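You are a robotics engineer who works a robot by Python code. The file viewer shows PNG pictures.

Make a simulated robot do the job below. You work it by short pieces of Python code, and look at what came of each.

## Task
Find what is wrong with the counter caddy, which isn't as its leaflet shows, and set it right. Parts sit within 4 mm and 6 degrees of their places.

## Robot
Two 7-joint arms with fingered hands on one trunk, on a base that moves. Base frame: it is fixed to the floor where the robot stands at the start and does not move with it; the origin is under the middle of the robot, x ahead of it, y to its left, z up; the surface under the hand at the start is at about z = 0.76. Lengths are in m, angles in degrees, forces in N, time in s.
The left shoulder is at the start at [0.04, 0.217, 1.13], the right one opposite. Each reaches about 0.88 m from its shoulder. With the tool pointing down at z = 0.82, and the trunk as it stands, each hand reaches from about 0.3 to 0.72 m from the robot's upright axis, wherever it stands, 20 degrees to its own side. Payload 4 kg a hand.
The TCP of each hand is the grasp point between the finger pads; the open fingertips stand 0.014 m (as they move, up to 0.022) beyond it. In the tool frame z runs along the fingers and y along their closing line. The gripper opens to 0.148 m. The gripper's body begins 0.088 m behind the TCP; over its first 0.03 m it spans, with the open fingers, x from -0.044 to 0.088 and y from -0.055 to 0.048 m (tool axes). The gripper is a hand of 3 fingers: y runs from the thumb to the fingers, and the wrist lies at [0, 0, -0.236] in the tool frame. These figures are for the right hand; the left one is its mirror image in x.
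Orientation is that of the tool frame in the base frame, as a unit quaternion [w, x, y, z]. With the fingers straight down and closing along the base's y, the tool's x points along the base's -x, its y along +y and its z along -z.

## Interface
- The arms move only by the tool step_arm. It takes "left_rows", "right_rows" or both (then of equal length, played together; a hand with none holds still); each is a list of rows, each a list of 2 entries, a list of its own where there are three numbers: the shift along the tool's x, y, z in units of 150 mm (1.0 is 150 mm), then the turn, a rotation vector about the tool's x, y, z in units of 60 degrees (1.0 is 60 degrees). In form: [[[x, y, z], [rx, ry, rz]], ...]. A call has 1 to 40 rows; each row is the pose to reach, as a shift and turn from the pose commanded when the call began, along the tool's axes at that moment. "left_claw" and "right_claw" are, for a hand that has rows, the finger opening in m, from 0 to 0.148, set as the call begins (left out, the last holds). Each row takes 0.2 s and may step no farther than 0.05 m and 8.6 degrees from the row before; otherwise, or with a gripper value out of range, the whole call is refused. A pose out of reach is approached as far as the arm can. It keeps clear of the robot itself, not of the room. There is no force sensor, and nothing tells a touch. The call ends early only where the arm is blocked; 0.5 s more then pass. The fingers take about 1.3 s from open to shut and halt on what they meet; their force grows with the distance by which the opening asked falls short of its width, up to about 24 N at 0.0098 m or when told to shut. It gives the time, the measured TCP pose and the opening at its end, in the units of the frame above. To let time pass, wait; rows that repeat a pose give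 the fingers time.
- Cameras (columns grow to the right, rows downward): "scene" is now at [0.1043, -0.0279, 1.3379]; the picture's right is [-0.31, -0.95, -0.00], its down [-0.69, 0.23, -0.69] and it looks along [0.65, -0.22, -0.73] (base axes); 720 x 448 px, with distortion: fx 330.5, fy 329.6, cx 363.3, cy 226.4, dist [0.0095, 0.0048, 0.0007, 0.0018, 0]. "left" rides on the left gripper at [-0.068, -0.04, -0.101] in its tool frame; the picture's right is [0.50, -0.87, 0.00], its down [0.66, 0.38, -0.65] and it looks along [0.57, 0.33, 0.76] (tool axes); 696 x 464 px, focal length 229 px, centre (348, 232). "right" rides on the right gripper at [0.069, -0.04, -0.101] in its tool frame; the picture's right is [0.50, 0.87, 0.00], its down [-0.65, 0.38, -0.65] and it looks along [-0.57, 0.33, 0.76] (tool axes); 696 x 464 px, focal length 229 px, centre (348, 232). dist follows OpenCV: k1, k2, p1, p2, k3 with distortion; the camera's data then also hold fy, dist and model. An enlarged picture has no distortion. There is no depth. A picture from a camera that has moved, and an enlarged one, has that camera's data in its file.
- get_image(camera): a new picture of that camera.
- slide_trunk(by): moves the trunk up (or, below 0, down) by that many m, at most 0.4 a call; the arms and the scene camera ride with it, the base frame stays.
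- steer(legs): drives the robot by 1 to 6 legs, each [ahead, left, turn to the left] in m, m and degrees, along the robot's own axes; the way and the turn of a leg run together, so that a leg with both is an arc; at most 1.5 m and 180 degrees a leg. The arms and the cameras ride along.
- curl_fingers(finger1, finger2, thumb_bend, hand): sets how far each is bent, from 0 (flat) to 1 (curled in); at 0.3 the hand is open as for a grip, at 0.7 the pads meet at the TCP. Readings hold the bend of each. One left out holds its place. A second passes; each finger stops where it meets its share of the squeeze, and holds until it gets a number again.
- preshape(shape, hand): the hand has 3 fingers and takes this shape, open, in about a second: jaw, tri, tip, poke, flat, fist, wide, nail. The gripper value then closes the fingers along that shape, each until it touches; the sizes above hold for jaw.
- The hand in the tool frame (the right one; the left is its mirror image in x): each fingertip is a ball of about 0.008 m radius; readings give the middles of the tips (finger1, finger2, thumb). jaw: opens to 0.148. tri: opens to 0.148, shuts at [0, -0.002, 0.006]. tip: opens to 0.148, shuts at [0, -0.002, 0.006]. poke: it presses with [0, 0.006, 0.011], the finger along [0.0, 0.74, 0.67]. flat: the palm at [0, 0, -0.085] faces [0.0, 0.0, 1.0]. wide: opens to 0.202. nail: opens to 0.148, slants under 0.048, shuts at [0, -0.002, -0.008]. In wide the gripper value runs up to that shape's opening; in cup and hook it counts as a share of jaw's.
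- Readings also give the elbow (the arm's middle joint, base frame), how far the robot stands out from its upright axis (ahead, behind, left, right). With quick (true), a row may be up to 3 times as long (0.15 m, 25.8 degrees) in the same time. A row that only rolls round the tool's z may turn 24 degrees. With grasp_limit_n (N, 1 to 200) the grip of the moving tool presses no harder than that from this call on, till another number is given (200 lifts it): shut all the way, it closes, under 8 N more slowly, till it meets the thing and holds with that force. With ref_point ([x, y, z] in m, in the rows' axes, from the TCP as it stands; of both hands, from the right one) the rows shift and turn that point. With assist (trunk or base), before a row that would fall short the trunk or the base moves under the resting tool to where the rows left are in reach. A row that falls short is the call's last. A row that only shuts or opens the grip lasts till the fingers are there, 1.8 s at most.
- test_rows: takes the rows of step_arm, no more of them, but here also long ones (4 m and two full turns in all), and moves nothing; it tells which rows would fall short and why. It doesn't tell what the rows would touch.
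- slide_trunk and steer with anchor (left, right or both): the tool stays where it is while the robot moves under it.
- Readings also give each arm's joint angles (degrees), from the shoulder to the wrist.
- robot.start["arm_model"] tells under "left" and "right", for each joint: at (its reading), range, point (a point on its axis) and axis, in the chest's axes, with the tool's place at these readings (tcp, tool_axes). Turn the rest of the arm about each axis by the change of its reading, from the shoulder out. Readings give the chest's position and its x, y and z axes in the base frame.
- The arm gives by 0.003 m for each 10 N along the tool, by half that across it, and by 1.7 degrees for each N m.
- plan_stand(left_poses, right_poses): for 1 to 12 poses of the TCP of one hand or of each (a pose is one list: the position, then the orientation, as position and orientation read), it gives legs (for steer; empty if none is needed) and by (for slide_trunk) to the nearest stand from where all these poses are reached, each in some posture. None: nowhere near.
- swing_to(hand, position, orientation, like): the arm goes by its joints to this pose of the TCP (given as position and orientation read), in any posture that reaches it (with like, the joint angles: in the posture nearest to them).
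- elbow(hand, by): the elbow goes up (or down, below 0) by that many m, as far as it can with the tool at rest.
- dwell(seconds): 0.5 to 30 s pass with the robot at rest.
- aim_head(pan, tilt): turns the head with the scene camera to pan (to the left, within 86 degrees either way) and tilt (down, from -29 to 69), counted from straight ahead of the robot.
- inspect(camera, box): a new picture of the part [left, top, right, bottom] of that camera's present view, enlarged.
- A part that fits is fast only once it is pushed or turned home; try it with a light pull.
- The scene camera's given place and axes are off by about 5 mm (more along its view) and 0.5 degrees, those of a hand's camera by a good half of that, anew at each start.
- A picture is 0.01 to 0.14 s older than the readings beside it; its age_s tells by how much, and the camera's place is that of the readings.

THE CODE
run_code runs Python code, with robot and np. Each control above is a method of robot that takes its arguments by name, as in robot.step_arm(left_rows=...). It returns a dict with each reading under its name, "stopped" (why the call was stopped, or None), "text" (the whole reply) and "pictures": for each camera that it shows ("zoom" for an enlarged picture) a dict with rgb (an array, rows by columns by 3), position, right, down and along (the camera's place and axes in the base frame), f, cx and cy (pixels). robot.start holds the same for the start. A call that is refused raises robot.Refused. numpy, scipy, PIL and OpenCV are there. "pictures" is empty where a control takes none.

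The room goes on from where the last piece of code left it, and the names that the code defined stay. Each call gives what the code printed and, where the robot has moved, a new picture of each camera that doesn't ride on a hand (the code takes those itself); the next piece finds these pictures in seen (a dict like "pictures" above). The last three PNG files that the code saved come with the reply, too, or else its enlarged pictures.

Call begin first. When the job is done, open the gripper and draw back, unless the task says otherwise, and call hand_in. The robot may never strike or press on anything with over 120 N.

Request:
begin()

```text
The code runs in /workdir/runs/start0.
clock: 0.0
left_position: [0.5253, 0.0433, 1.0889]
left_orientation: [-0.001, 0.0, 1.0, 0.0]
left_grip_width: 0.148
left_shape: jaw
left_bend: [0.3, 0.3, 0.3]
left_fingertips: [[-0.0715, 0.0412, 0.0056], [0.0704, 0.0406, 0.0059], [0.0005, -0.0822, 0.0058]]
left_joint angles: [116.8, 13.7, -97.8, 75.8, -103.9, 117.0, -67.7]
left_elbow: [0.366, 0.2752, 1.2882]
right_position: [0.3532, -0.3318, 1.0188]
right_orientation: [-0.001, 0.0, 1.0, 0.001]
right_grip_width: 0.1481
right_shape: jaw
right_bend: [0.3, 0.3, 0.3]
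right_fingertips: [[0.0701, 0.0415, 0.0059], [-0.0713, 0.0413, 0.0056], [-0.0006, -0.0821, 0.0065]]
right_joint angles: [93.8, 67.7, -66.9, 126.3, -128.4, 142.6, 96.0]
right_elbow: [0.2027, -0.5432, 1.1494]
trunk travel left (down, up): [-0.3, 0.206]
robot x, y, heading: [-0.0007, -0.0009, -0.0]
stands out: [0.62, 0.276, 0.343, 0.618]
chest position: [0.0048, -0.0019, 1.1283]
chest axes: [[1.0, 0.0, -0.0042], [0.0, 1.0, 0.0015], [0.0042, -0.0015, 1.0]]
head pan, tilt: [-18.2, 46.2]
at 0 s; pictures: scene
```

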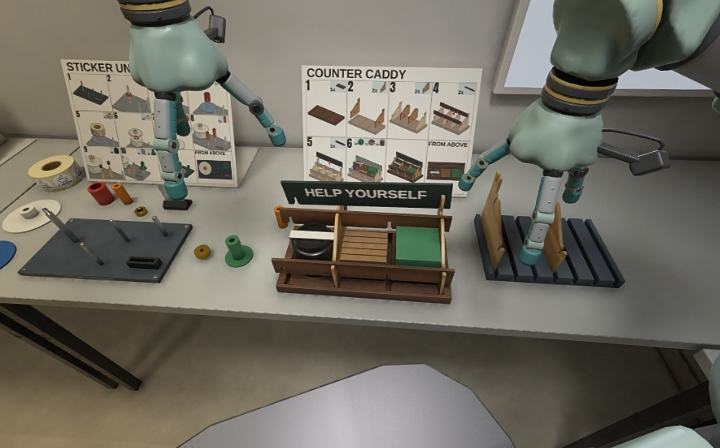

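```python
from PIL import Image
import cv2
def save(p,name):
    Image.fromarray(p['rgb']).save(name)
r=robot.inspect(camera='scene',box=[295,60,490,200]); save(r['pictures']['zoom'],'a.png'); print(r['pictures']['zoom']['rgb'].shape)
r=robot.inspect(camera='scene',box=[262,170,472,315]); save(r['pictures']['zoom'],'b.png')
r=robot.inspect(camera='scene',box=[455,160,640,300]); save(r['pictures']['zoom'],'c.png')
print(r['text'])
print(robot.start.keys())
print(robot.start['arm_model'])
```

```text
(450, 720, 3)
3.21 times; it has an f, cx and cy of its own
dict_keys(['stopped', 'text', 'clock', 'left_position', 'left_orientation', 'left_grip_width', 'left_shape', 'left_bend', 'left_fingertips', 'left_joint angles', 'left_elbow', 'right_position', 'right_orientation', 'right_grip_width', 'right_shape', 'right_bend', 'right_fingertips', 'right_joint angles', 'right_elbow', 'trunk travel left (down, up)', 'robot x, y, heading', 'stands out', 'chest position', 'chest axes', 'head pan, tilt', 'pictures', 'arm_model'])
{'left': {'at': [116.83, 13.68, -97.81, 75.81, -103.85, 117.0, -67.68], 'range': [[-66.0, 170.0], [-23.0, 147.0], [-147.0, 147.0], [2.0, 144.0], [-164.0, 164.0], [-164.0, 164.0], [-172.0, 172.0]], 'point': [[0.0352, 0.1481, 0.0008], [0.0352, 0.2182, 0.0007], [0.13, 0.2442, 0.0491], [0.3594, 0.2759, 0.1616], [0.4247, 0.2121, 0.1831], [0.5143, 0.0468, 0.2012], [0.5147, 0.0467, 0.1462]], 'axis': [[0.0, -1.0, 0.0015], [-0.4551, 0.0013, 0.8904], [-0.8652, -0.2371, -0.4418], [0.4222, 0.1307, -0.897], [-0.4743, 0.8751, -0.0957], [0.3247, 0.8023, 0.5009], [-0.0076, 0.0022, 1.0]], 'slides': [False, False, False, False, False, False, False], 'tcp': [0.5161, 0.0463, -0.0345], 'tool_axes': [[-1.0, -0.0005, -0.0076], [-0.0005, 1.0, -0.0022], [0.0076, -0.0022, -1.0]]}, 'right':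 {'at': [93.82, 67.74, -66.88, 126.26, -128.4, 142.63, 96.01], 'range': [[-66.0, 170.0], [-23.0, 147.0], [-147.0, 147.0], [2.0, 144.0], [-164.0, 164.0], [-164.0, 164.0], [-172.0, 172.0]], 'point': [[0.0352, -0.1447, 0.0012], [0.0352, -0.2149, 0.0013], [0.0766, -0.3163, 0.0044], [0.1979, -0.5424, 0.0252], [0.2607, -0.4849, 0.0647], [0.3435, -0.3284, 0.1303], [0.3439, -0.3285, 0.0753]], 'axis': [[0.0, -1.0, 0.0015], [0.0708, -0.0015, -0.9975], [0.3778, -0.9255, 0.0282], [-0.4276, -0.1474, 0.8919], [0.4388, 0.8288, 0.3473], [-0.087, 0.8601, -0.5026], [0.0073, -0.0021, -1.0]], 'slides': [False, False, False, False, False, False, False], 'tcp': [0.3453, -0.3289, -0.1053], 'tool_axes': [[-1.0, 0.0001, -0.0073], [0.0001, 1.0, -0.0021], [0.0073, -0.0021, -1.0]]}}
at 0 s; pictures: a.png, b.png, c.png
```

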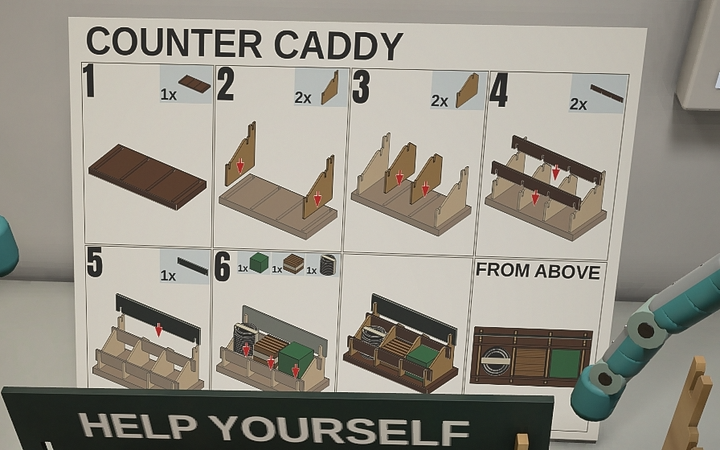

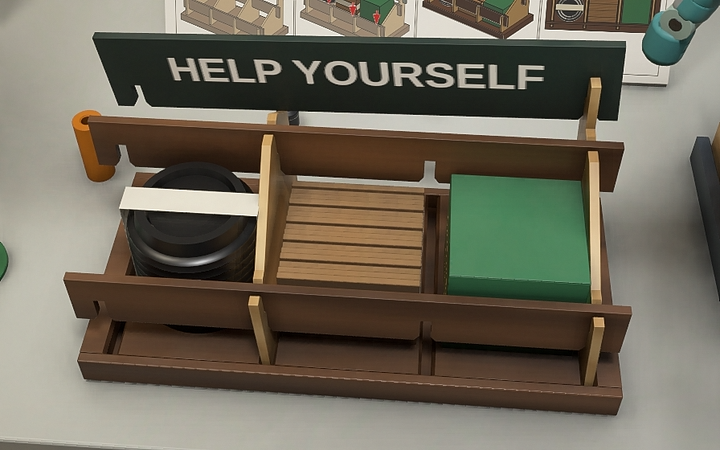

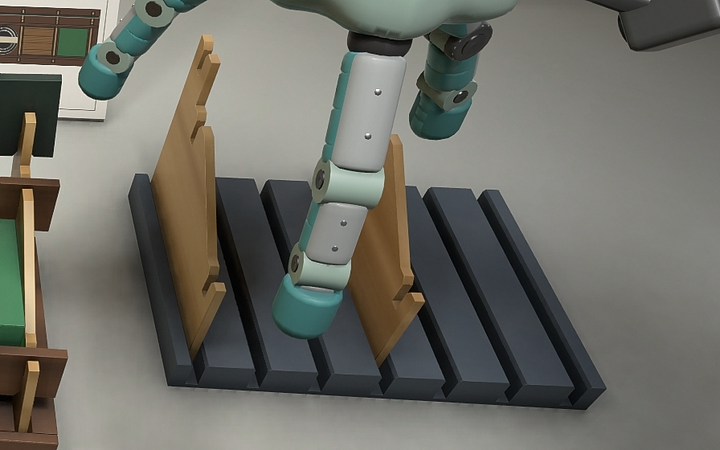

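```python
def zoom(cam,box,name):
    r=robot.inspect(camera=cam,box=box); p=r['pictures']['zoom']; save(p,name); return p
zoom('scene',[300,75,395,140],'a.png')
zoom('scene',[385,75,480,140],'b.png')
zoom('scene',[300,130,395,195],'c.png')
```

```text
at 0 s; pictures: a.png, b.png, c.png
```

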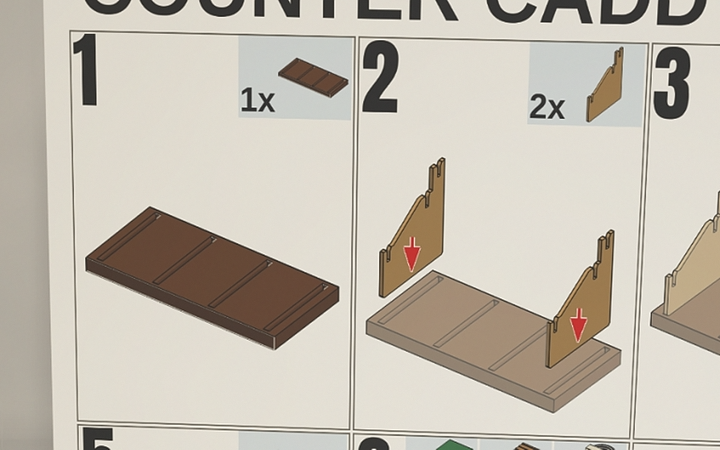

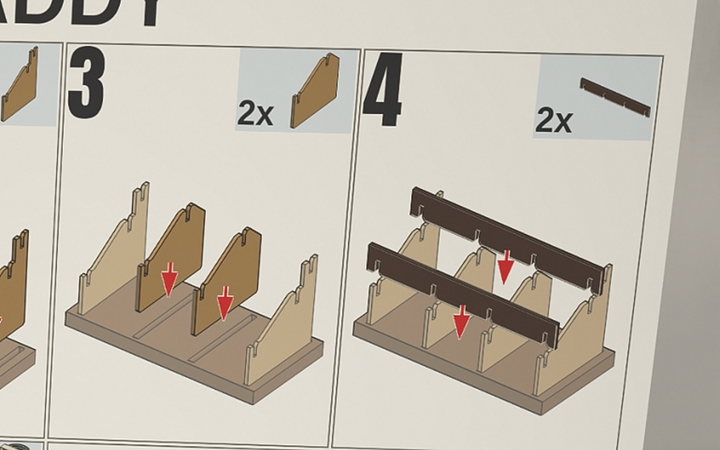

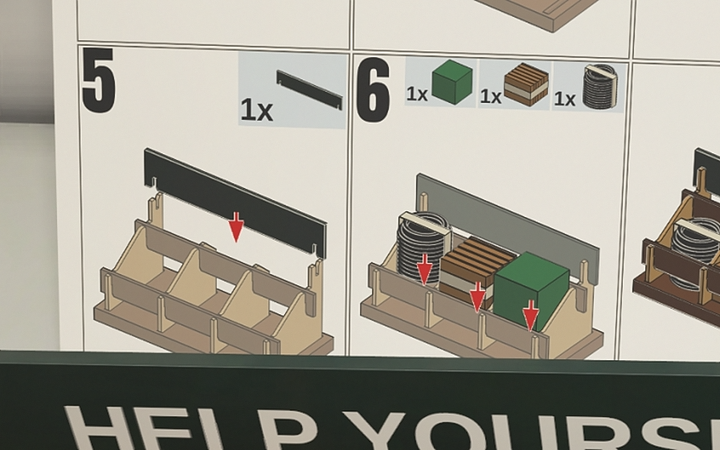

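```python
zoom('scene',[385,130,480,195],'a.png')
pl=robot.get_image(camera='left')['pictures']['left']; save(pl,'b.png')
pr=robot.get_image(camera='right')['pictures']['right']; save(pr,'c.png')
print({k:v for k,v in pr.items() if k!='rgb'})
print({k:v for k,v in robot.start['pictures']['scene'].items() if k!='rgb'})
```

```text
{'position': array([ 0.2849, -0.3726,  1.12  ]), 'right': array([-0.499 ,  0.8666,  0.0024]), 'down': array([0.6573, 0.3767, 0.6527]), 'along': array([ 0.5647,  0.3274, -0.7576]), 'f': 229.1, 'cx': 348.0, 'cy': 232.0, 'age_s': 0.015}
{'position': array([ 0.1043, -0.0279,  1.3379]), 'right': array([-3.131e-01, -9.497e-01, -1.000e-04]), 'down': array([-0.6887,  0.2271, -0.6886]), 'along': array([ 0.654 , -0.2155, -0.7252]), 'f': 330.5, 'cx': 363.3, 'cy': 226.4, 'fy': 329.6, 'dist': array([0.0095, 0.0048, 0.0007, 0.0018, 0.    ]), 'model': 'radial', 'age_s': 0.013}
at 0 s; pictures: a.png, b.png, c.png
```

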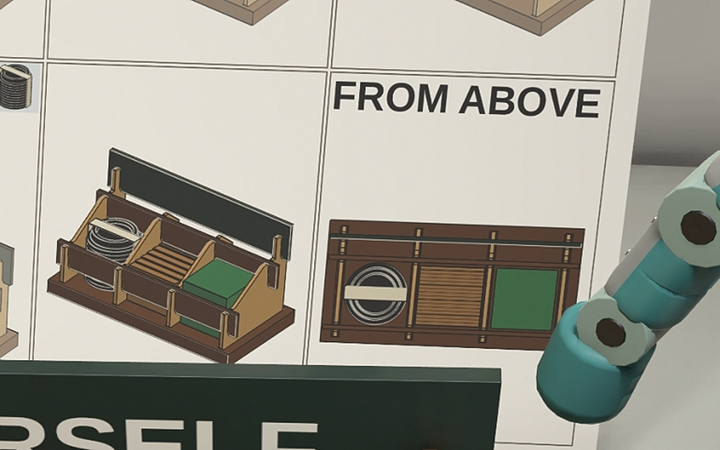

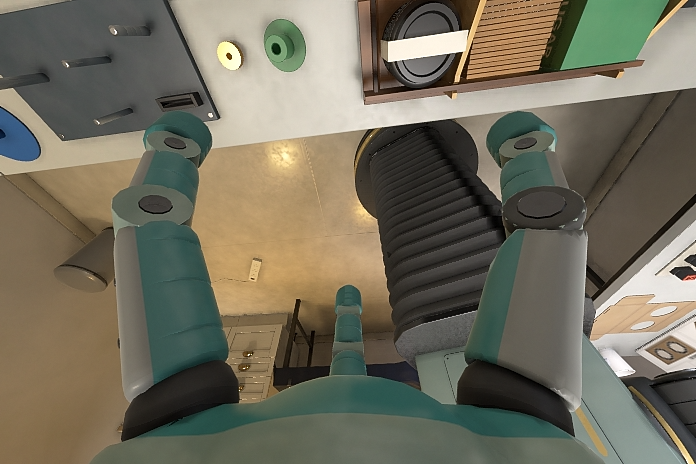

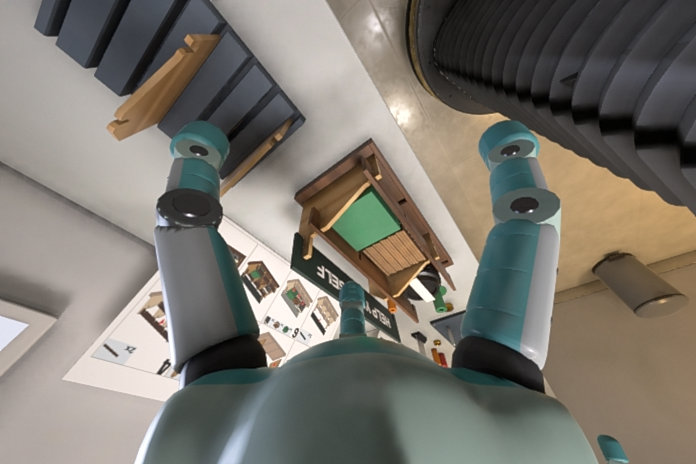

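```python
from scipy.spatial.transform import Rotation as Rot
np.set_printoptions(precision=4,suppress=True)
def ray(p,u,v):
    if 'dist' in p and p.get('dist') is not None:
        K=np.array([[p['f'],0,p['cx']],[0,p.get('fy',p['f']),p['cy']],[0,0,1]])
        x,y=cv2.undistortPoints(np.array([[[u,v]]],float),K,np.array(p['dist']))[0,0]
    else:
        x=(u-p['cx'])/p['f']; y=(v-p['cy'])/p.get('fy',p['f'])
    d=p['right']*x+p['down']*y+p['along']
    return np.array(p['position']),d/np.linalg.norm(d)
def onz(p,u,v,z):
    o,d=ray(p,u,v); return o+d*(z-o[2])/d[2]
def proj(p,X):
    X=np.atleast_2d(X)-p['position']
    x=X@p['right']/(X@p['along']); y=X@p['down']/(X@p['along'])
    if 'dist' in p and p.get('dist') is not None:
        k1,k2,p1,p2,k3=p['dist']; r2=x*x+y*y; c=1+k1*r2+k2*r2*r2+k3*r2**3
        x,y=x*c+2*p1*x*y+p2*(r2+2*x*x), y*c+p1*(r2+2*y*y)+2*p2*x*y
    return np.stack([x*p['f']+p['cx'],y*p.get('fy',p['f'])+p['cy']],1)
def tri(obs):
    A=np.zeros((3,3));b=np.zeros(3);rs=[]
    for p,u,v in obs:
        o,d=ray(p,u,v);M=np.eye(3)-np.outer(d,d);A+=M;b+=M@o;rs.append((o,M))
    X=np.linalg.solve(A,b)
    return X,[np.linalg.norm(M@(X-o)) for o,M in rs]
S0=robot.start['pictures']['scene']
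for n,uv in dict(baseFL=(276,292),baseFR=(450,303),rackFL=(487,284),rackFR=(620,288),rackBL=(475,222),edge1=(0,301),edge2=(715,342),leafL=(303,190),wall1=(250,147),wall2=(700,168)).items():
    print(n,onz(S0,*uv,0.76))
zb=zoom('scene',[262,170,472,315],'a.png')
print({k:v for k,v in zb.items() if k!='rgb'})
```

```text
baseFL [0.5063 0.0261 0.76  ]
baseFR [ 0.3737 -0.2965  0.76  ]
rackFL [ 0.3897 -0.3903  0.76  ]
rackFR [ 0.2987 -0.6397  0.76  ]
rackBL [ 0.5544 -0.4626  0.76  ]
edge1 [0.6577 0.5416 0.76  ]
edge2 [ 0.1603 -0.704   0.76  ]
leafL [ 0.8052 -0.0877  0.76  ]
wall1 [1.0626 0.0295 0.76  ]
wall2 [ 0.5453 -1.1777  0.76  ]
{'position': array([ 0.1043, -0.0279,  1.3379]), 'right': array([-0.3131, -0.9497, -0.0001]), 'down': array([-0.6887,  0.2271, -0.6886]), 'along': array([ 0.654 , -0.2155, -0.7252]), 'f': 1023.3, 'cx': 349.1, 'cy': 175.1, 'age_s': 0.013}
at 0 s; pictures: a.png
```

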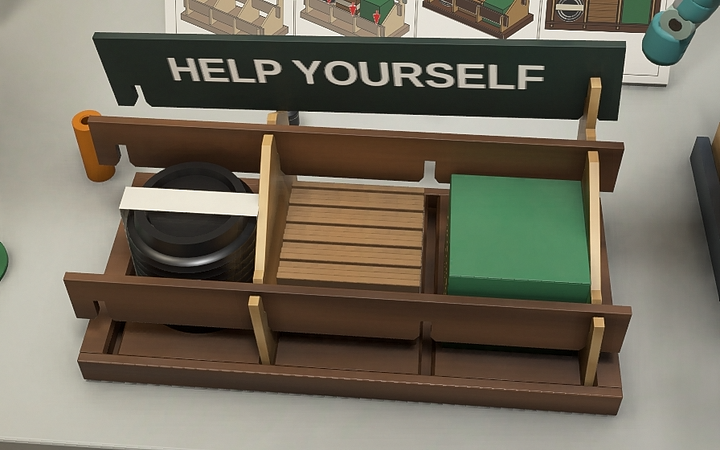

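```python
r=robot.aim_head(pan=-70,tilt=45); save(r['pictures']['scene'],'a.png')
r=robot.aim_head(pan=40,tilt=45); save(r['pictures']['scene'],'b.png')
r=robot.aim_head(pan=-22,tilt=66); save(r['pictures']['scene'],'c.png')
print(r['text'])
import time; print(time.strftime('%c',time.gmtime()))
```

```text
Traceback (most recent call last):
  File "code5", line 1, in <module>
    r=robot.aim_head(pan=-70,tilt=45); save(r['pictures']['scene'],'a.png')
                                            ~~~~~~~~~~~~~^^^^^^^^^
KeyError: 'scene'
at 2 s; pictures: scene
```

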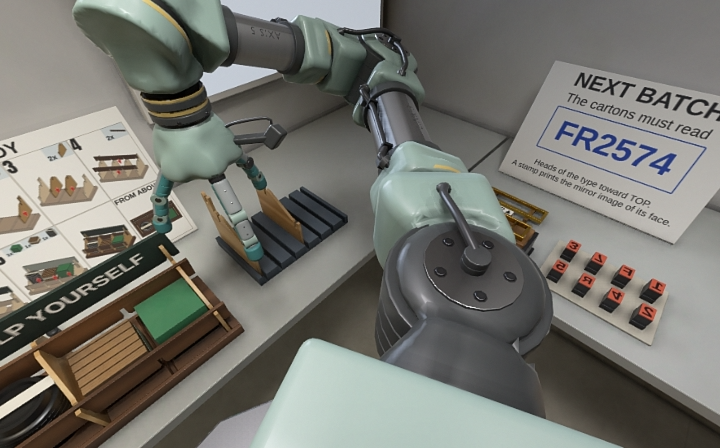

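```python
def snap(cam,name=None):
    p=robot.get_image(camera=cam)['pictures'][cam]
    if name: save(p,name)
    return p
SR=snap('scene')
for uv in [(380,255),(530,310),(715,435),(470,175),(507,138)]: print(uv,onz(SR,*uv,0.76))
r=robot.aim_head(pan=40,tilt=45); snap('scene','b.png')
r=robot.aim_head(pan=-22,tilt=66); SD=snap('scene','c.png')
print(r['text'])
import time
```

```text
(380, 255) [ 0.1837 -0.5502  0.76  ]
(530, 310) [-0.137  -0.5187  0.76  ]
(715, 435) [-0.3937 -0.3914  0.76  ]
(470, 175) [ 0.0315 -0.9321  0.76  ]
(507, 138) [-0.0576 -1.1876  0.76  ]
clock: 5.6
left_position: [0.5252, 0.0437, 1.0887]
left_orientation: [-0.001, 0.0, 1.0, 0.001]
left_grip_width: 0.148
left_shape: jaw
left_bend: [0.3, 0.3, 0.3]
left_fingertips: [[-0.0715, 0.0412, 0.0056], [0.0704, 0.0406, 0.0059], [0.0005, -0.0822, 0.0058]]
left_joint angles: [116.8, 13.7, -97.9, 75.8, -103.8, 117.1, -67.7]
left_elbow: [0.366, 0.2752, 1.2882]
right_position: [0.3531, -0.3321, 1.019]
right_orientation: [-0.001, 0.0, 1.0, 0.001]
right_grip_width: 0.1481
right_shape: jaw
right_bend: [0.3, 0.3, 0.3]
right_fingertips: [[0.0701, 0.0415, 0.0059], [-0.0713, 0.0413, 0.0056], [-0.0006, -0.0821, 0.0065]]
right_joint angles: [93.8, 67.8, -66.9, 126.2, -128.3, 142.7, 95.9]
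right_elbow: [0.2039, -0.5435, 1.1511]
trunk travel left (down, up): [-0.3, 0.206]
robot x, y, heading: [-0.0007, -0.0009, -0.0]
stands out: [0.62, 0.276, 0.343, 0.619]
chest position: [0.0048, -0.0019, 1.1283]
chest axes: [[1.0, 0.0, -0.0042], [0.0, 1.0, 0.0015], [0.0042, -0.0015, 1.0]]
head pan, tilt: [-21.9, 66.0]
at 6 s; pictures: scene, b.png, c.png
```

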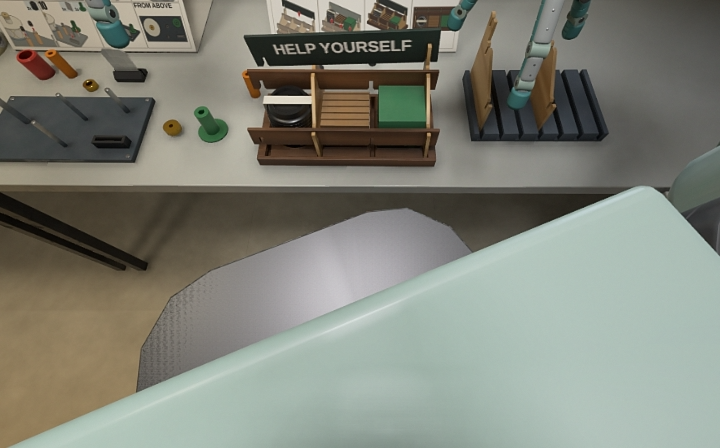

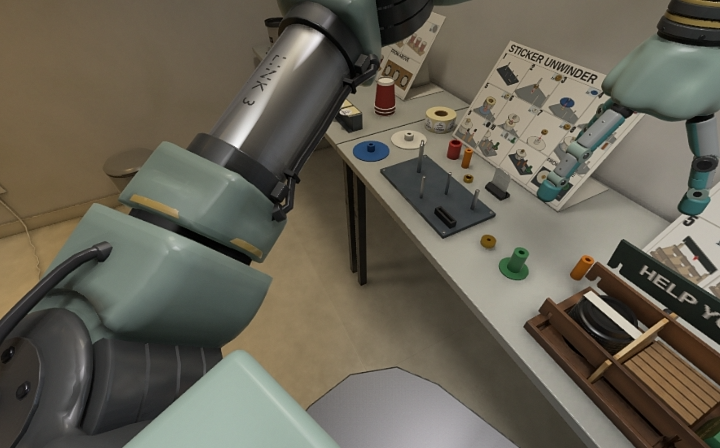

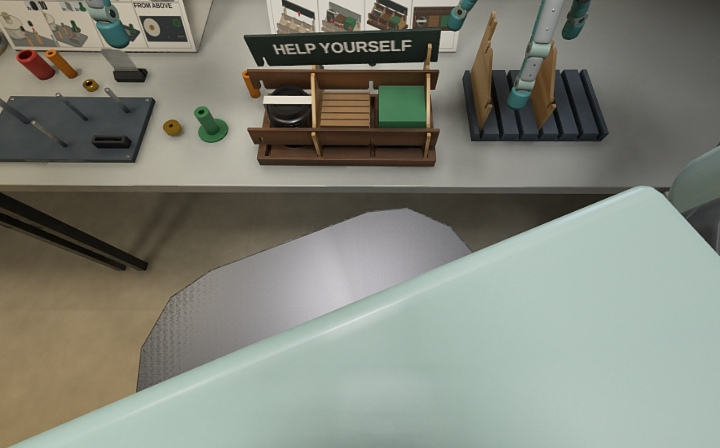

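```python
r=robot.steer(legs=[[0,0,-22.3],[0.02,-0.12,0]])
print(r['text'])
r=robot.aim_head(pan=0,tilt=48)
S1=snap('scene','a.png')
print({k:v for k,v in S1.items() if k!='rgb'})
```

```text
clock: 8.9
left_position: [0.4752, -0.2785, 1.0894]
left_orientation: [-0.001, 0.193, 0.981, 0.0]
left_grip_width: 0.148
left_shape: jaw
left_bend: [0.3, 0.3, 0.3]
left_fingertips: [[-0.0715, 0.0412, 0.0056], [0.0704, 0.0406, 0.0059], [0.0005, -0.0822, 0.0058]]
left_joint angles: [116.8, 13.7, -97.9, 75.8, -103.8, 117.1, -67.7]
left_elbow: [0.4144, -0.0068, 1.2898]
right_position: [0.1734, -0.5601, 1.0192]
right_orientation: [-0.001, 0.194, 0.981, 0.0]
right_grip_width: 0.1481
right_shape: jaw
right_bend: [0.3, 0.3, 0.3]
right_fingertips: [[0.0701, 0.0415, 0.0059], [-0.0713, 0.0413, 0.0056], [-0.0006, -0.0821, 0.0065]]
right_joint angles: [93.8, 67.7, -66.9, 126.2, -128.3, 142.7, 96.0]
right_elbow: [-0.0467, -0.7028, 1.1477]
trunk travel left (down, up): [-0.3, 0.206]
robot x, y, heading: [-0.0288, -0.117, -22.4]
stands out: [0.62, 0.276, 0.344, 0.617]
chest position: [-0.0243, -0.1226, 1.1278]
chest axes: [[0.9248, -0.3805, -0.0042], [0.3805, 0.9248, 0.0006], [0.0036, -0.0022, 1.0]]
head pan, tilt: [-21.9, 66.0]
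{'position': array([ 0.0701, -0.1622,  1.3352]), 'right': array([-0.3812, -0.9245, -0.0015]), 'down': array([-0.6903,  0.2857, -0.6648]), 'along': array([ 0.615 , -0.2524, -0.7471]), 'f': 330.5, 'cx': 363.3, 'cy': 226.4, 'fy': 329.6, 'dist': array([0.0095, 0.0048, 0.0007, 0.0018, 0.    ]), 'model': 'radial', 'age_s': 0.032}
at 10 s; pictures: scene, a.png
```

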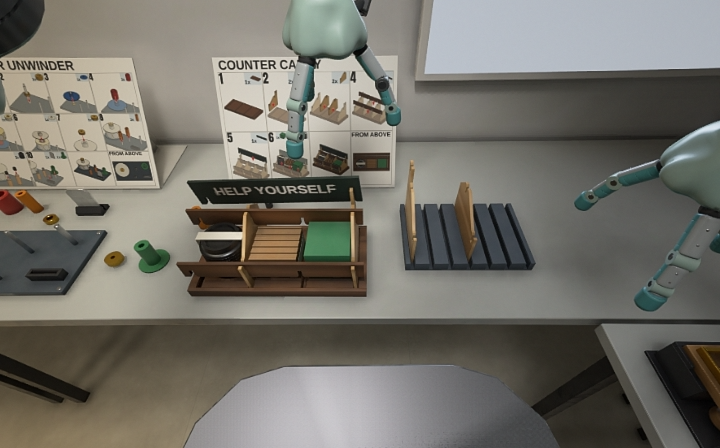

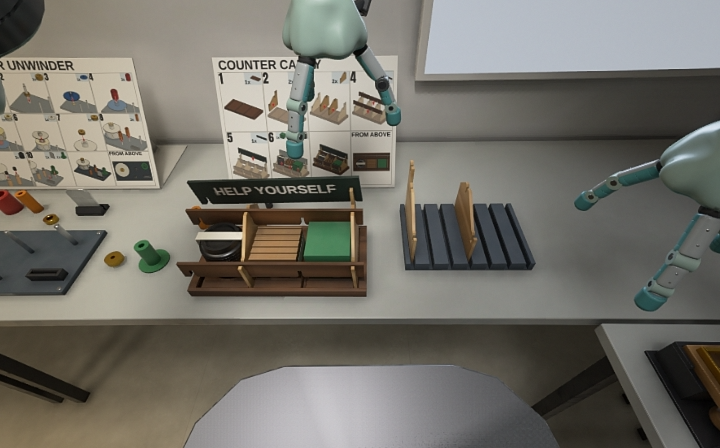

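```python
W0=np.array([-0.0288,-0.117,0]); RW=Rot.from_euler('z',-22.4,degrees=True).as_matrix()
def toW(X): return RW.T@(np.array(X)-W0)
def fromW(X): return RW@np.array(X)+W0
def picW(p):
    q=dict(p); q['position']=toW(p['position'])
    for k in ('right','down','along'): q[k]=RW.T@np.array(p[k])
    return q
def q2R(q): return Rot.from_quat([q[1],q[2],q[3],q[0]]).as_matrix()
def R2q(R):
    q=Rot.from_matrix(R).as_quat(); return [q[3],q[0],q[1],q[2]]
ST={}
def upd(r):
    for k,v in r.items():
        if k not in('pictures',): ST[k]=v
    return r
def pose(h): return toW(ST[h+'_position']), RW.T@q2R(ST[h+'_orientation'])
def snap(cam,name=None):
    r=robot.get_image(camera=cam); upd(r); p=picW(r['pictures'][cam])
    if cam!='scene': p['tool']=pose(cam)
    p['cam']=cam
    if name: save(p,name)
    return p
def zoom(cam,box,name=None):
    r=robot.inspect(camera=cam,box=[int(b) for b in box]); upd(r); p=picW(r['pictures']['zoom'])
    if cam!='scene': p['tool']=pose(cam)
    p['cam']=cam
    if name: save(p,name)
    return p
upd(r)
print(robot.get_image(camera='scene').keys())
Z1=zoom('scene',[170,170,380,305],'a.png')
Z2=zoom('scene',[385,150,555,280],'b.png')
print(pose('left'),pose('right'))
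```

```text
dict_keys(['stopped', 'text', 'taken', 'pictures'])
(array([0.5272, 0.0401, 1.0886]), array([[-1.    , -0.0024, -0.0004],
       [-0.0024,  1.    ,  0.002 ],
       [ 0.0004,  0.002 , -1.    ]])) (array([ 0.3554, -0.3335,  1.0196]), array([[-1.    ,  0.0015, -0.0023],
       [ 0.0015,  1.    ,  0.0016],
       [ 0.0024,  0.0016, -1.    ]]))
at 10 s; pictures: a.png, b.png
```

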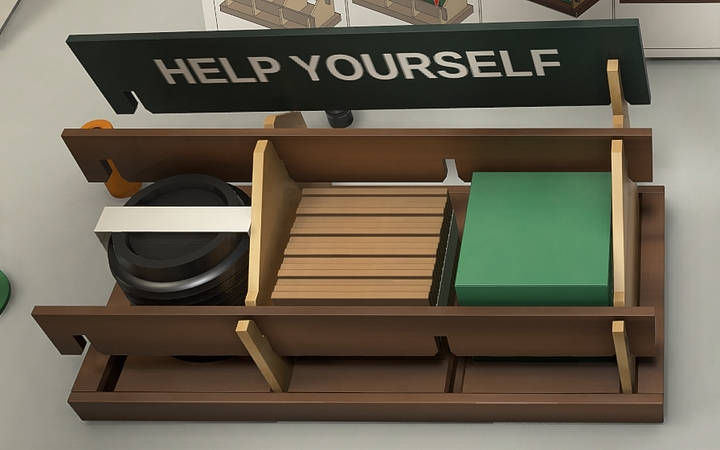

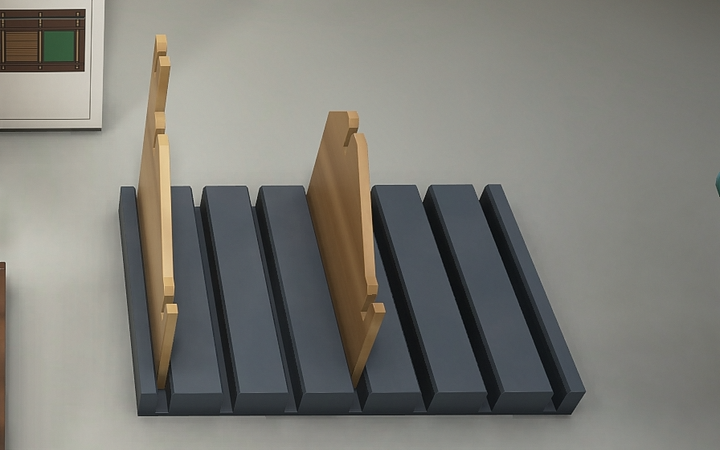

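```python
from scipy.spatial.transform import Slerp
D0=np.diag([-1.,1,-1])
def Ry(psi,tx=0,ty=0):
    # yaw psi about z, then small tilts about W x / y axes
    return Rot.from_euler('xy',[tx,ty],degrees=True).as_matrix()@Rot.from_euler('z',psi,degrees=True).as_matrix()@D0
def yaw_of(R): return np.degrees(np.arctan2(-R[0,1],R[1,1]))
def mkrows(h,wps,step=0.03,astep=7.0,hold=0):
    P0,R0=pose(h); rows=[]; Pp,Rp=P0,R0
    for P,R in wps:
        P=np.array(P,float); R=Rp if R is None else R
        rv=Rot.from_matrix(R@Rp.T).as_rotvec()
        n=max(1,int(np.ceil(max(np.linalg.norm(P-Pp)/step,np.degrees(np.linalg.norm(rv))/astep))))
        for i in range(1,n+1):
            t=i/n; Pi=Pp+(P-Pp)*t; Ri=Rot.from_rotvec(rv*t).as_matrix()@Rp
            rows.append([list(map(float,R0.T@(Pi-P0)/0.15)),list(map(float,np.degrees(Rot.from_matrix(R0.T@Ri).as_rotvec())/60))])
        Pp,Rp=P,R
    rows+= [rows[-1]]*hold
    return rows
def show(h):
    P,R=pose(h); z=R[:,2]
    print(h,'P',P,'yaw %.2f'%yaw_of(R),'zaxis',z,'w',ST[h+'_grip_width'],'J',ST[h+'_joint angles'],'chest z',ST['chest position'][2])
def move(h,wps,step=0.03,astep=7.0,claw=None,hold=0,quiet=False,**kw):
    if isinstance(wps,tuple): wps=[wps]
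    rows=mkrows(h,wps,step,astep,hold)
    assert len(rows)<=40,len(rows)
    a={h+'_rows':rows}
    if claw is not None: a[h+'_claw']=claw
    r=robot.step_arm(**a,**kw); upd(r)
    if r['stopped']: print('STOPPED',r['stopped'])
    if not quiet: show(h)
    return r
def test(h,wps,step=0.05,astep=8.5):
    if isinstance(wps,tuple): wps=[wps]
    rows=mkrows(h,wps,step,astep)
    r=robot.test_rows(**{h+'_rows':rows}); print(r['text']); return r
test('left',[((0.50,0.30,1.08),Ry(90)),((0.45,0.32,1.05),Ry(180))])
test('right',[((0.47,-0.20,1.05),Ry(0))])
test('right',[((0.47,-0.20,1.05),Ry(0)),((0.58,0.15,0.95),Ry(90))])
```

```text
every row is in reach
left fingertips at the last pose, as now bent (base frame): [[0.428, -0.001, 1.045], [0.559, -0.055, 1.045], [0.541, 0.086, 1.045]]
every row is in reach
right fingertips at the last pose, as now bent (base frame): [[0.279, -0.415, 1.045], [0.41, -0.468, 1.045], [0.298, -0.555, 1.045]]
right hand would fall short: row 10, 11, 12, 13, 14, 15 (row 10: the arm would meet the other arm; short by 0.036 m and 9.0 degrees; no clear posture reaches the last pose from here; it does with the base 0.1 m ahead and 0.0 to the left and the trunk moved by 0.15; with assist the robot looks for a place from which the rows are in reach)
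right fingertips at the last pose, as now bent (base frame): [[0.499, -0.247, 0.945], [0.553, -0.116, 0.944], [0.639, -0.228, 0.945]]
at 10 s; pictures: scene
```

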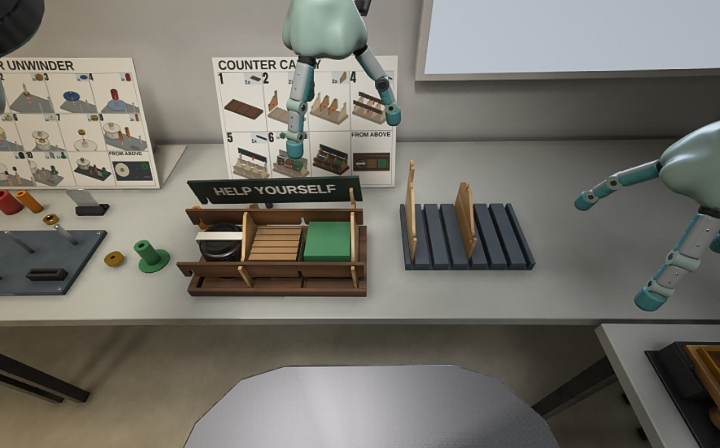

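```python
move('left',[((0.50,0.30,1.08),Ry(90)),((0.47,0.34,1.03),Ry(180))])
move('right',[((0.50,-0.20,1.03),Ry(0))])
L1=snap('left','a.png'); R1=snap('right','b.png')
```

```text
left P [0.4691 0.3421 1.0316] yaw 179.91 zaxis [ 0.0004 -0.002  -1.    ] w 0.148 J [108.5, 57.8, -90.2, 100.2, -124.3, 129.7, 86.9] chest z 1.1292
right P [ 0.501  -0.1994  1.0319] yaw -0.09 zaxis [-0.002  -0.0004 -1.    ] w 0.1481 J [98.3, 37.6, -76.0, 97.3, -133.1, 137.8, 99.6] chest z 1.1271
at 19 s; pictures: scene, a.png, b.png
```

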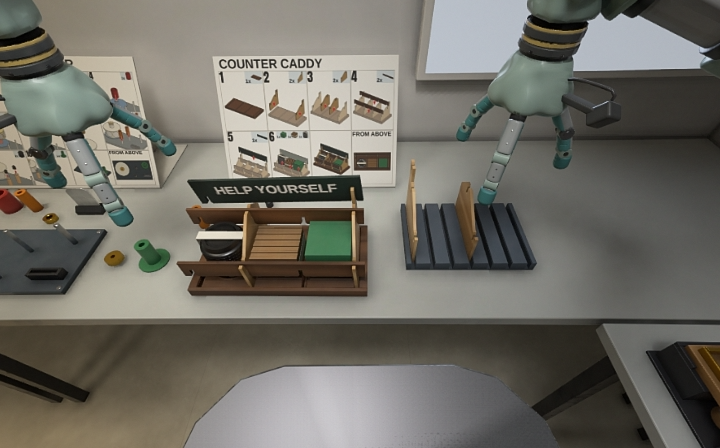

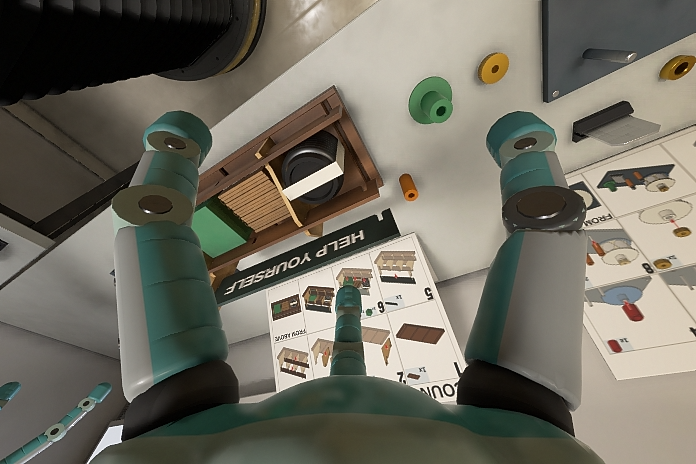

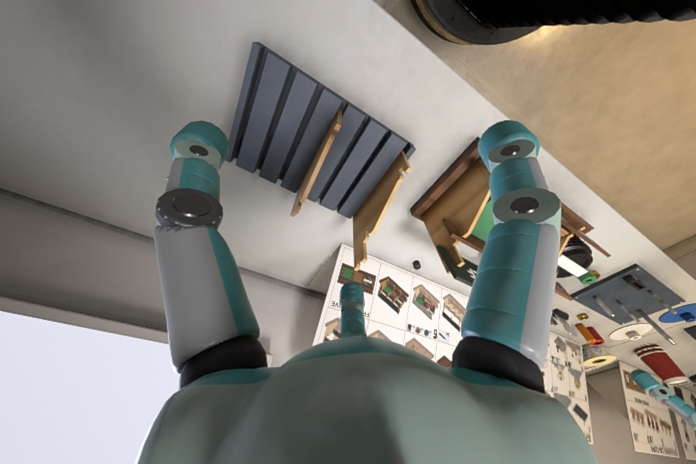

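```python
ZS=zoom('scene',[200,45,410,195],'a.png')
ZL=zoom('left',[250,220,490,420],'b.png')
ZR=zoom('right',[290,230,500,370],'c.png')
for p in (ZS,ZL,ZR): print(p['rgb'].shape,p['f'],p['cx'],p['cy'])
```

```text
(450, 720, 3) 990.6 534.7 544.2
(464, 696, 3) 531.4 297.0 27.8
(464, 696, 3) 759.2 192.2 6.6
at 19 s; pictures: a.png, b.png, c.png
```

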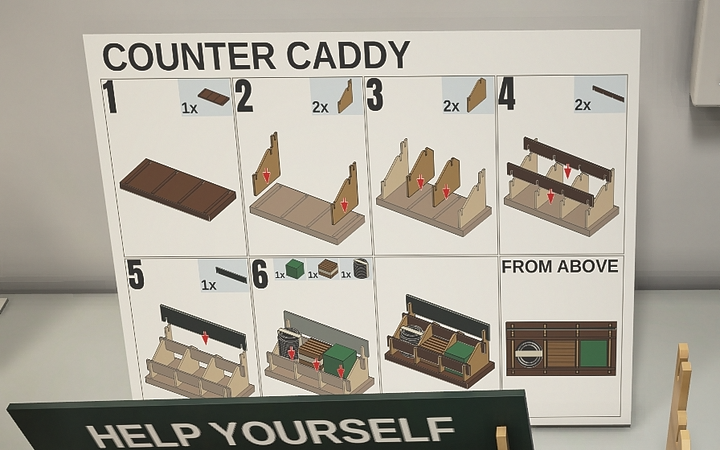

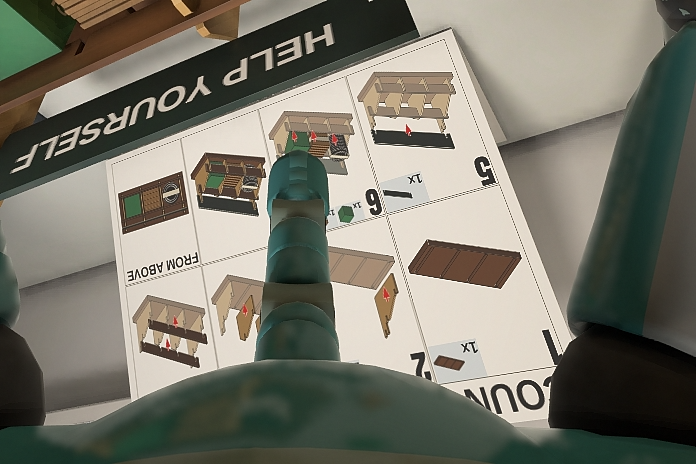

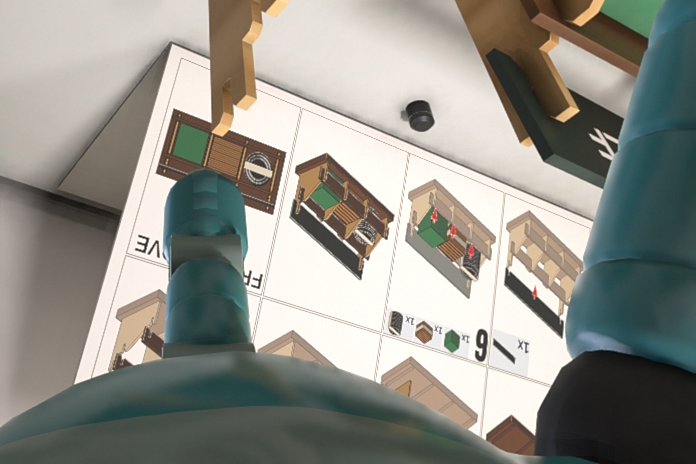

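```python
Pa,e=tri([(ZS,249,256),(ZL,387,214),(ZR,487,366)]);print(Pa,e)
Pb,e=tri([(ZS,499,255),(ZL,201,265),(ZR,261,297)]);print(Pb,e)
Pc,e=tri([(ZS,631,424),(ZL,106,161),(ZR,172,41)]);print(Pc,e)
ex=(Pb-Pa)/np.linalg.norm(Pb-Pa); nL=np.cross(Pc-Pa,ex); nL/=np.linalg.norm(nL); ey=np.cross(ex,nL)
if ey[2]>0: ey=-ey
print(ex,ey,nL)
def onplane(p,u,v,P,n):
    o,d=ray(p,u,v); return o+d*((P-o)@n)/(d@n)
for uv in [(83,34),(641,30),(631,424)]: print(onplane(ZS,*uv,Pa,nL))
OL=onplane(ZS,83,34,Pa,nL)
RES=0.0005
def rect(p,O,ex,ey,w,h,res):
    xs,ys=np.meshgrid(np.arange(w),np.arange(h))
    X=O+xs.reshape(-1,1)*res*ex+ys.reshape(-1,1)*res*ey
    uv=proj(p,X).astype(np.float32)
    uv[(X-p['position'])@p['along']<0.01]=-100
    return cv2.remap(p['rgb'],uv[:,0].reshape(h,w),uv[:,1].reshape(h,w),cv2.INTER_CUBIC)
ims=[rect(p,OL,ex,ey,900,660,RES) for p in (ZS,ZL,ZR)]
for im,n in zip(ims,'abc'): Image.fromarray(im).save(n+'.png')
```

```text
[0.8153 0.2326 0.8853] [np.float64(0.004647352489322794), np.float64(0.001490922885538107), np.float64(0.004201225466853591)]
[0.8122 0.0303 0.8866] [np.float64(0.006203445522919505), np.float64(0.0022954603256915528), np.float64(0.00435296682415991)]
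[ 0.7428 -0.0783  0.7666] [np.float64(0.00788341765179262), np.float64(0.003572189581956483), np.float64(0.005536362325652295)]
[-0.0157 -0.9999  0.0065] [-0.489   0.0021 -0.8723] [-0.8721  0.0169  0.489 ]
[0.898  0.3413 1.0289]
[ 0.8927 -0.0814  1.0341]
[ 0.7456 -0.0836  0.7718]
at 19 s; pictures: a.png, b.png, c.png
```

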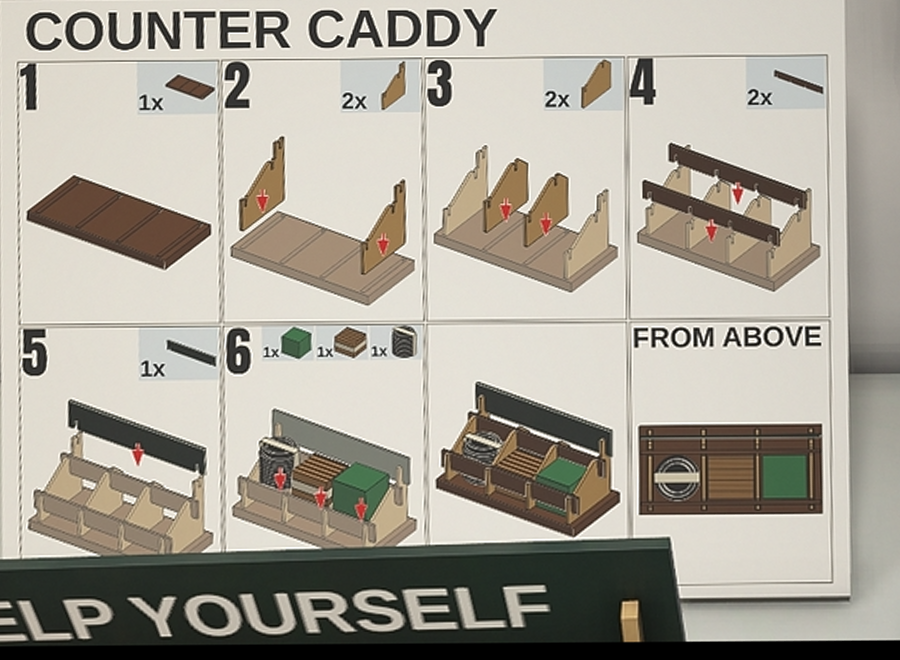

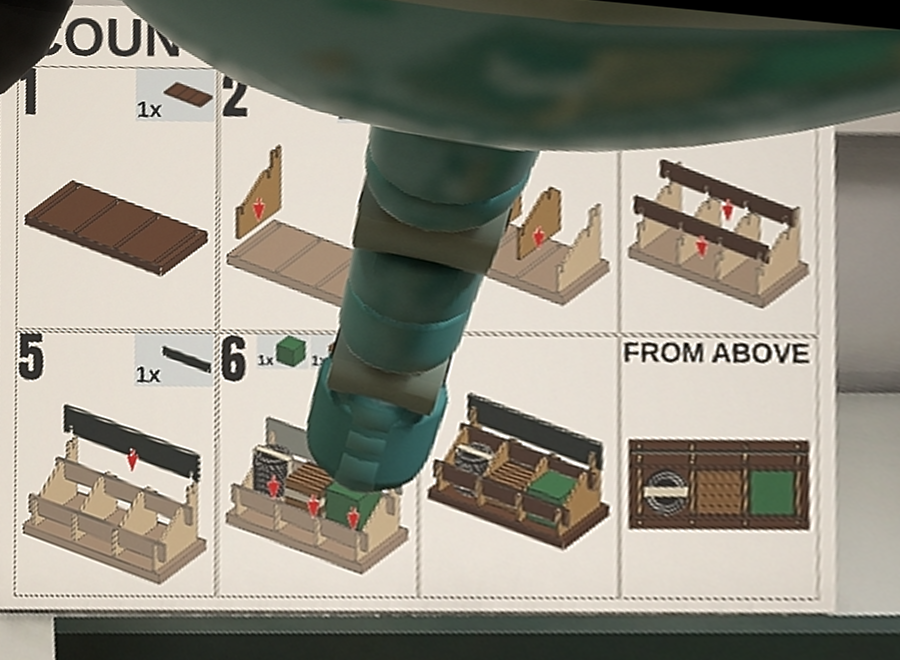

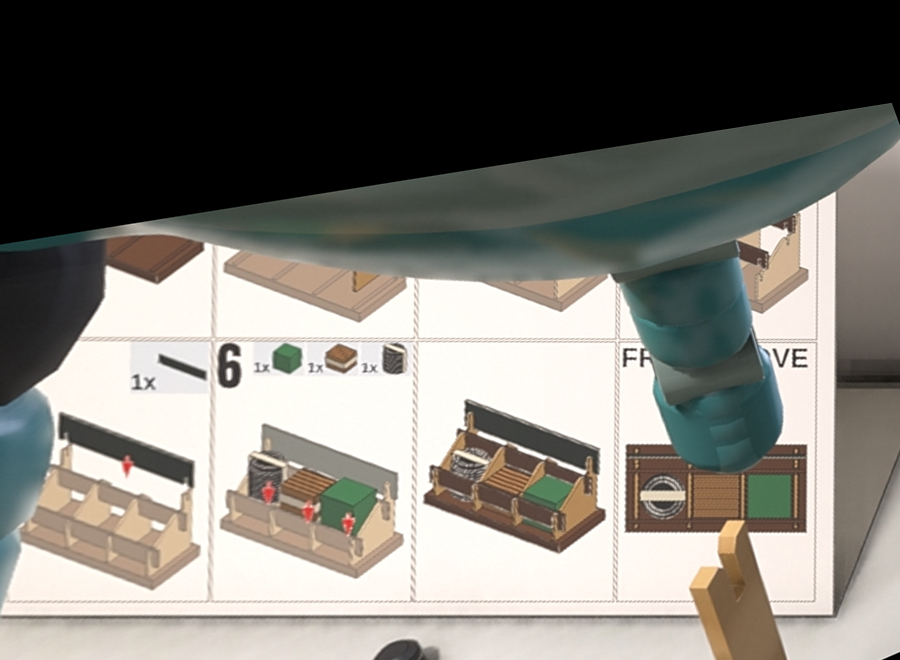

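```python
def boxof(p,pts,pad=6):
    pts=np.array(pts); ok=((pts-p['position'])@p['along'])>0.02
    uv=proj(p,pts[ok]); H,Wd=p['rgb'].shape[:2]
    b=[max(0,uv[:,0].min()-pad),max(0,uv[:,1].min()-pad),min(Wd,uv[:,0].max()+pad),min(H,uv[:,1].max()+pad)]
    if b[2]-b[0]<20 or b[3]-b[1]<20: return None
    return b
LEAF=[OL+a*ex+b*ey for a in (0,0.42) for b in (0.02,0.30)]
CAD=[(x,y,z) for x in (0.44,0.61) for y in (-0.01,0.35) for z in (0.76,0.92)]
RACK=[(x,y,z) for x in (0.49,0.68) for y in (-0.36,-0.08) for z in (0.76,0.90)]
VIEWS=[]
def collect(cam,targets=('leaf','cad')):
    f=snap(cam); d={'cam':cam,'full':f}
    for t in targets:
        b=boxof(f,{'leaf':LEAF,'cad':CAD,'rack':RACK}[t])
        if b is not None:
            if cam!='scene': b[3]=min(b[3],385)
            if b[3]-b[1]>20: d[t]=zoom(cam,b)
    VIEWS.append(d); return d
def okmove(h,wps,**kw):
    if isinstance(wps,tuple): wps=[wps]
    r=robot.test_rows(**{h+'_rows':mkrows(h,wps,0.05,8.5)})
    if 'every row is in reach' not in r['text']:
        print('SKIP',r['text'][:300]); return None
    return move(h,wps,**kw)
def sheet(ps,name,cols=3,s=0.6):
    ims=[cv2.resize(p['rgb'] if isinstance(p,dict) else p,(int(696*s),int(464*s)),interpolation=cv2.INTER_AREA) for p in ps]
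    while len(ims)%cols: ims.append(ims[0]*0)
    Image.fromarray(np.vstack([np.hstack(ims[i:i+cols]) for i in range(0,len(ims),cols)])).save(name)
collect('left'); collect('right',('leaf','cad','rack')); collect('scene',('leaf','cad','rack'))
move('left',((0.38,0.48,1.06),Ry(180)))
for P,R in [((0.52,-0.08,1.06),Ry(0,0,-20)),((0.50,0.08,1.05),Ry(-25)),((0.58,0.10,1.06),Ry(-60,0,-15)),((0.60,0.05,1.06),Ry(-20,10,-25)),((0.62,-0.02,1.06),Ry(30,0,-20)),((0.64,-0.10,1.06),Ry(65,0,-25)),((0.64,-0.18,1.05),Ry(90,0,-15))]:
    if okmove('right',(P,R)): 
        robot.dwell(seconds=0.5); collect('right',('leaf','cad','rack'))
sheet([v['full'] for v in VIEWS],'a.png')
sheet([v['leaf'] for v in VIEWS if 'leaf' in v],'b.png')
```

```text
left P [0.3806 0.4808 1.0594] yaw 179.91 zaxis [ 0.0004 -0.002  -1.    ] w 0.148 J [126.9, 77.3, -102.0, 101.5, -135.3, 145.7, 57.4] chest z 1.1275
right P [ 0.5176 -0.0814  1.061 ] yaw 0.00 zaxis [ 0.3419 -0.0025 -0.9397] w 0.1481 J [100.7, 24.5, -74.3, 105.7, -142.5, 130.1, 122.3] chest z 1.1253
right P [0.4989 0.0811 1.0491] yaw -24.88 zaxis [-0.002 -0.002 -1.   ] w 0.1481 J [100.5, -3.0, -75.2, 70.4, -135.8, 135.8, 139.4] chest z 1.1301
right P [0.5805 0.1016 1.0593] yaw -59.21 zaxis [ 0.2622  0.007  -0.965 ] w 0.1481 J [99.4, -8.0, -71.9, 60.1, -151.0, 128.9, 169.3] chest z 1.1301
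right P [0.5993 0.0491 1.0592] yaw -14.47 zaxis [ 0.4174  0.1712 -0.8925] w 0.1481 J [95.0, 7.7, -70.3, 82.9, -147.1, 114.9, 141.3] chest z 1.1312
right P [ 0.6208 -0.0224  1.0613] yaw 28.67 zaxis [ 0.3425  0.0002 -0.9395] w 0.1481 J [104.7, 10.9, -85.1, 74.2, -133.1, 112.6, 86.1] chest z 1.1312
right P [ 0.6398 -0.0978  1.0594] yaw 62.70 zaxis [ 0.4213 -0.0002 -0.9069] w 0.1481 J [106.5, 21.9, -90.2, 82.3, -129.7, 103.3, 53.6] chest z 1.1312
right P [ 0.6385 -0.1804  1.0509] yaw 90.01 zaxis [ 0.2552  0.0034 -0.9669] w 0.1481 J [109.0, 27.6, -96.2, 73.8, -118.2, 104.6, 13.0] chest z 1.1312
at 38 s; pictures: scene, a.png, b.png
```

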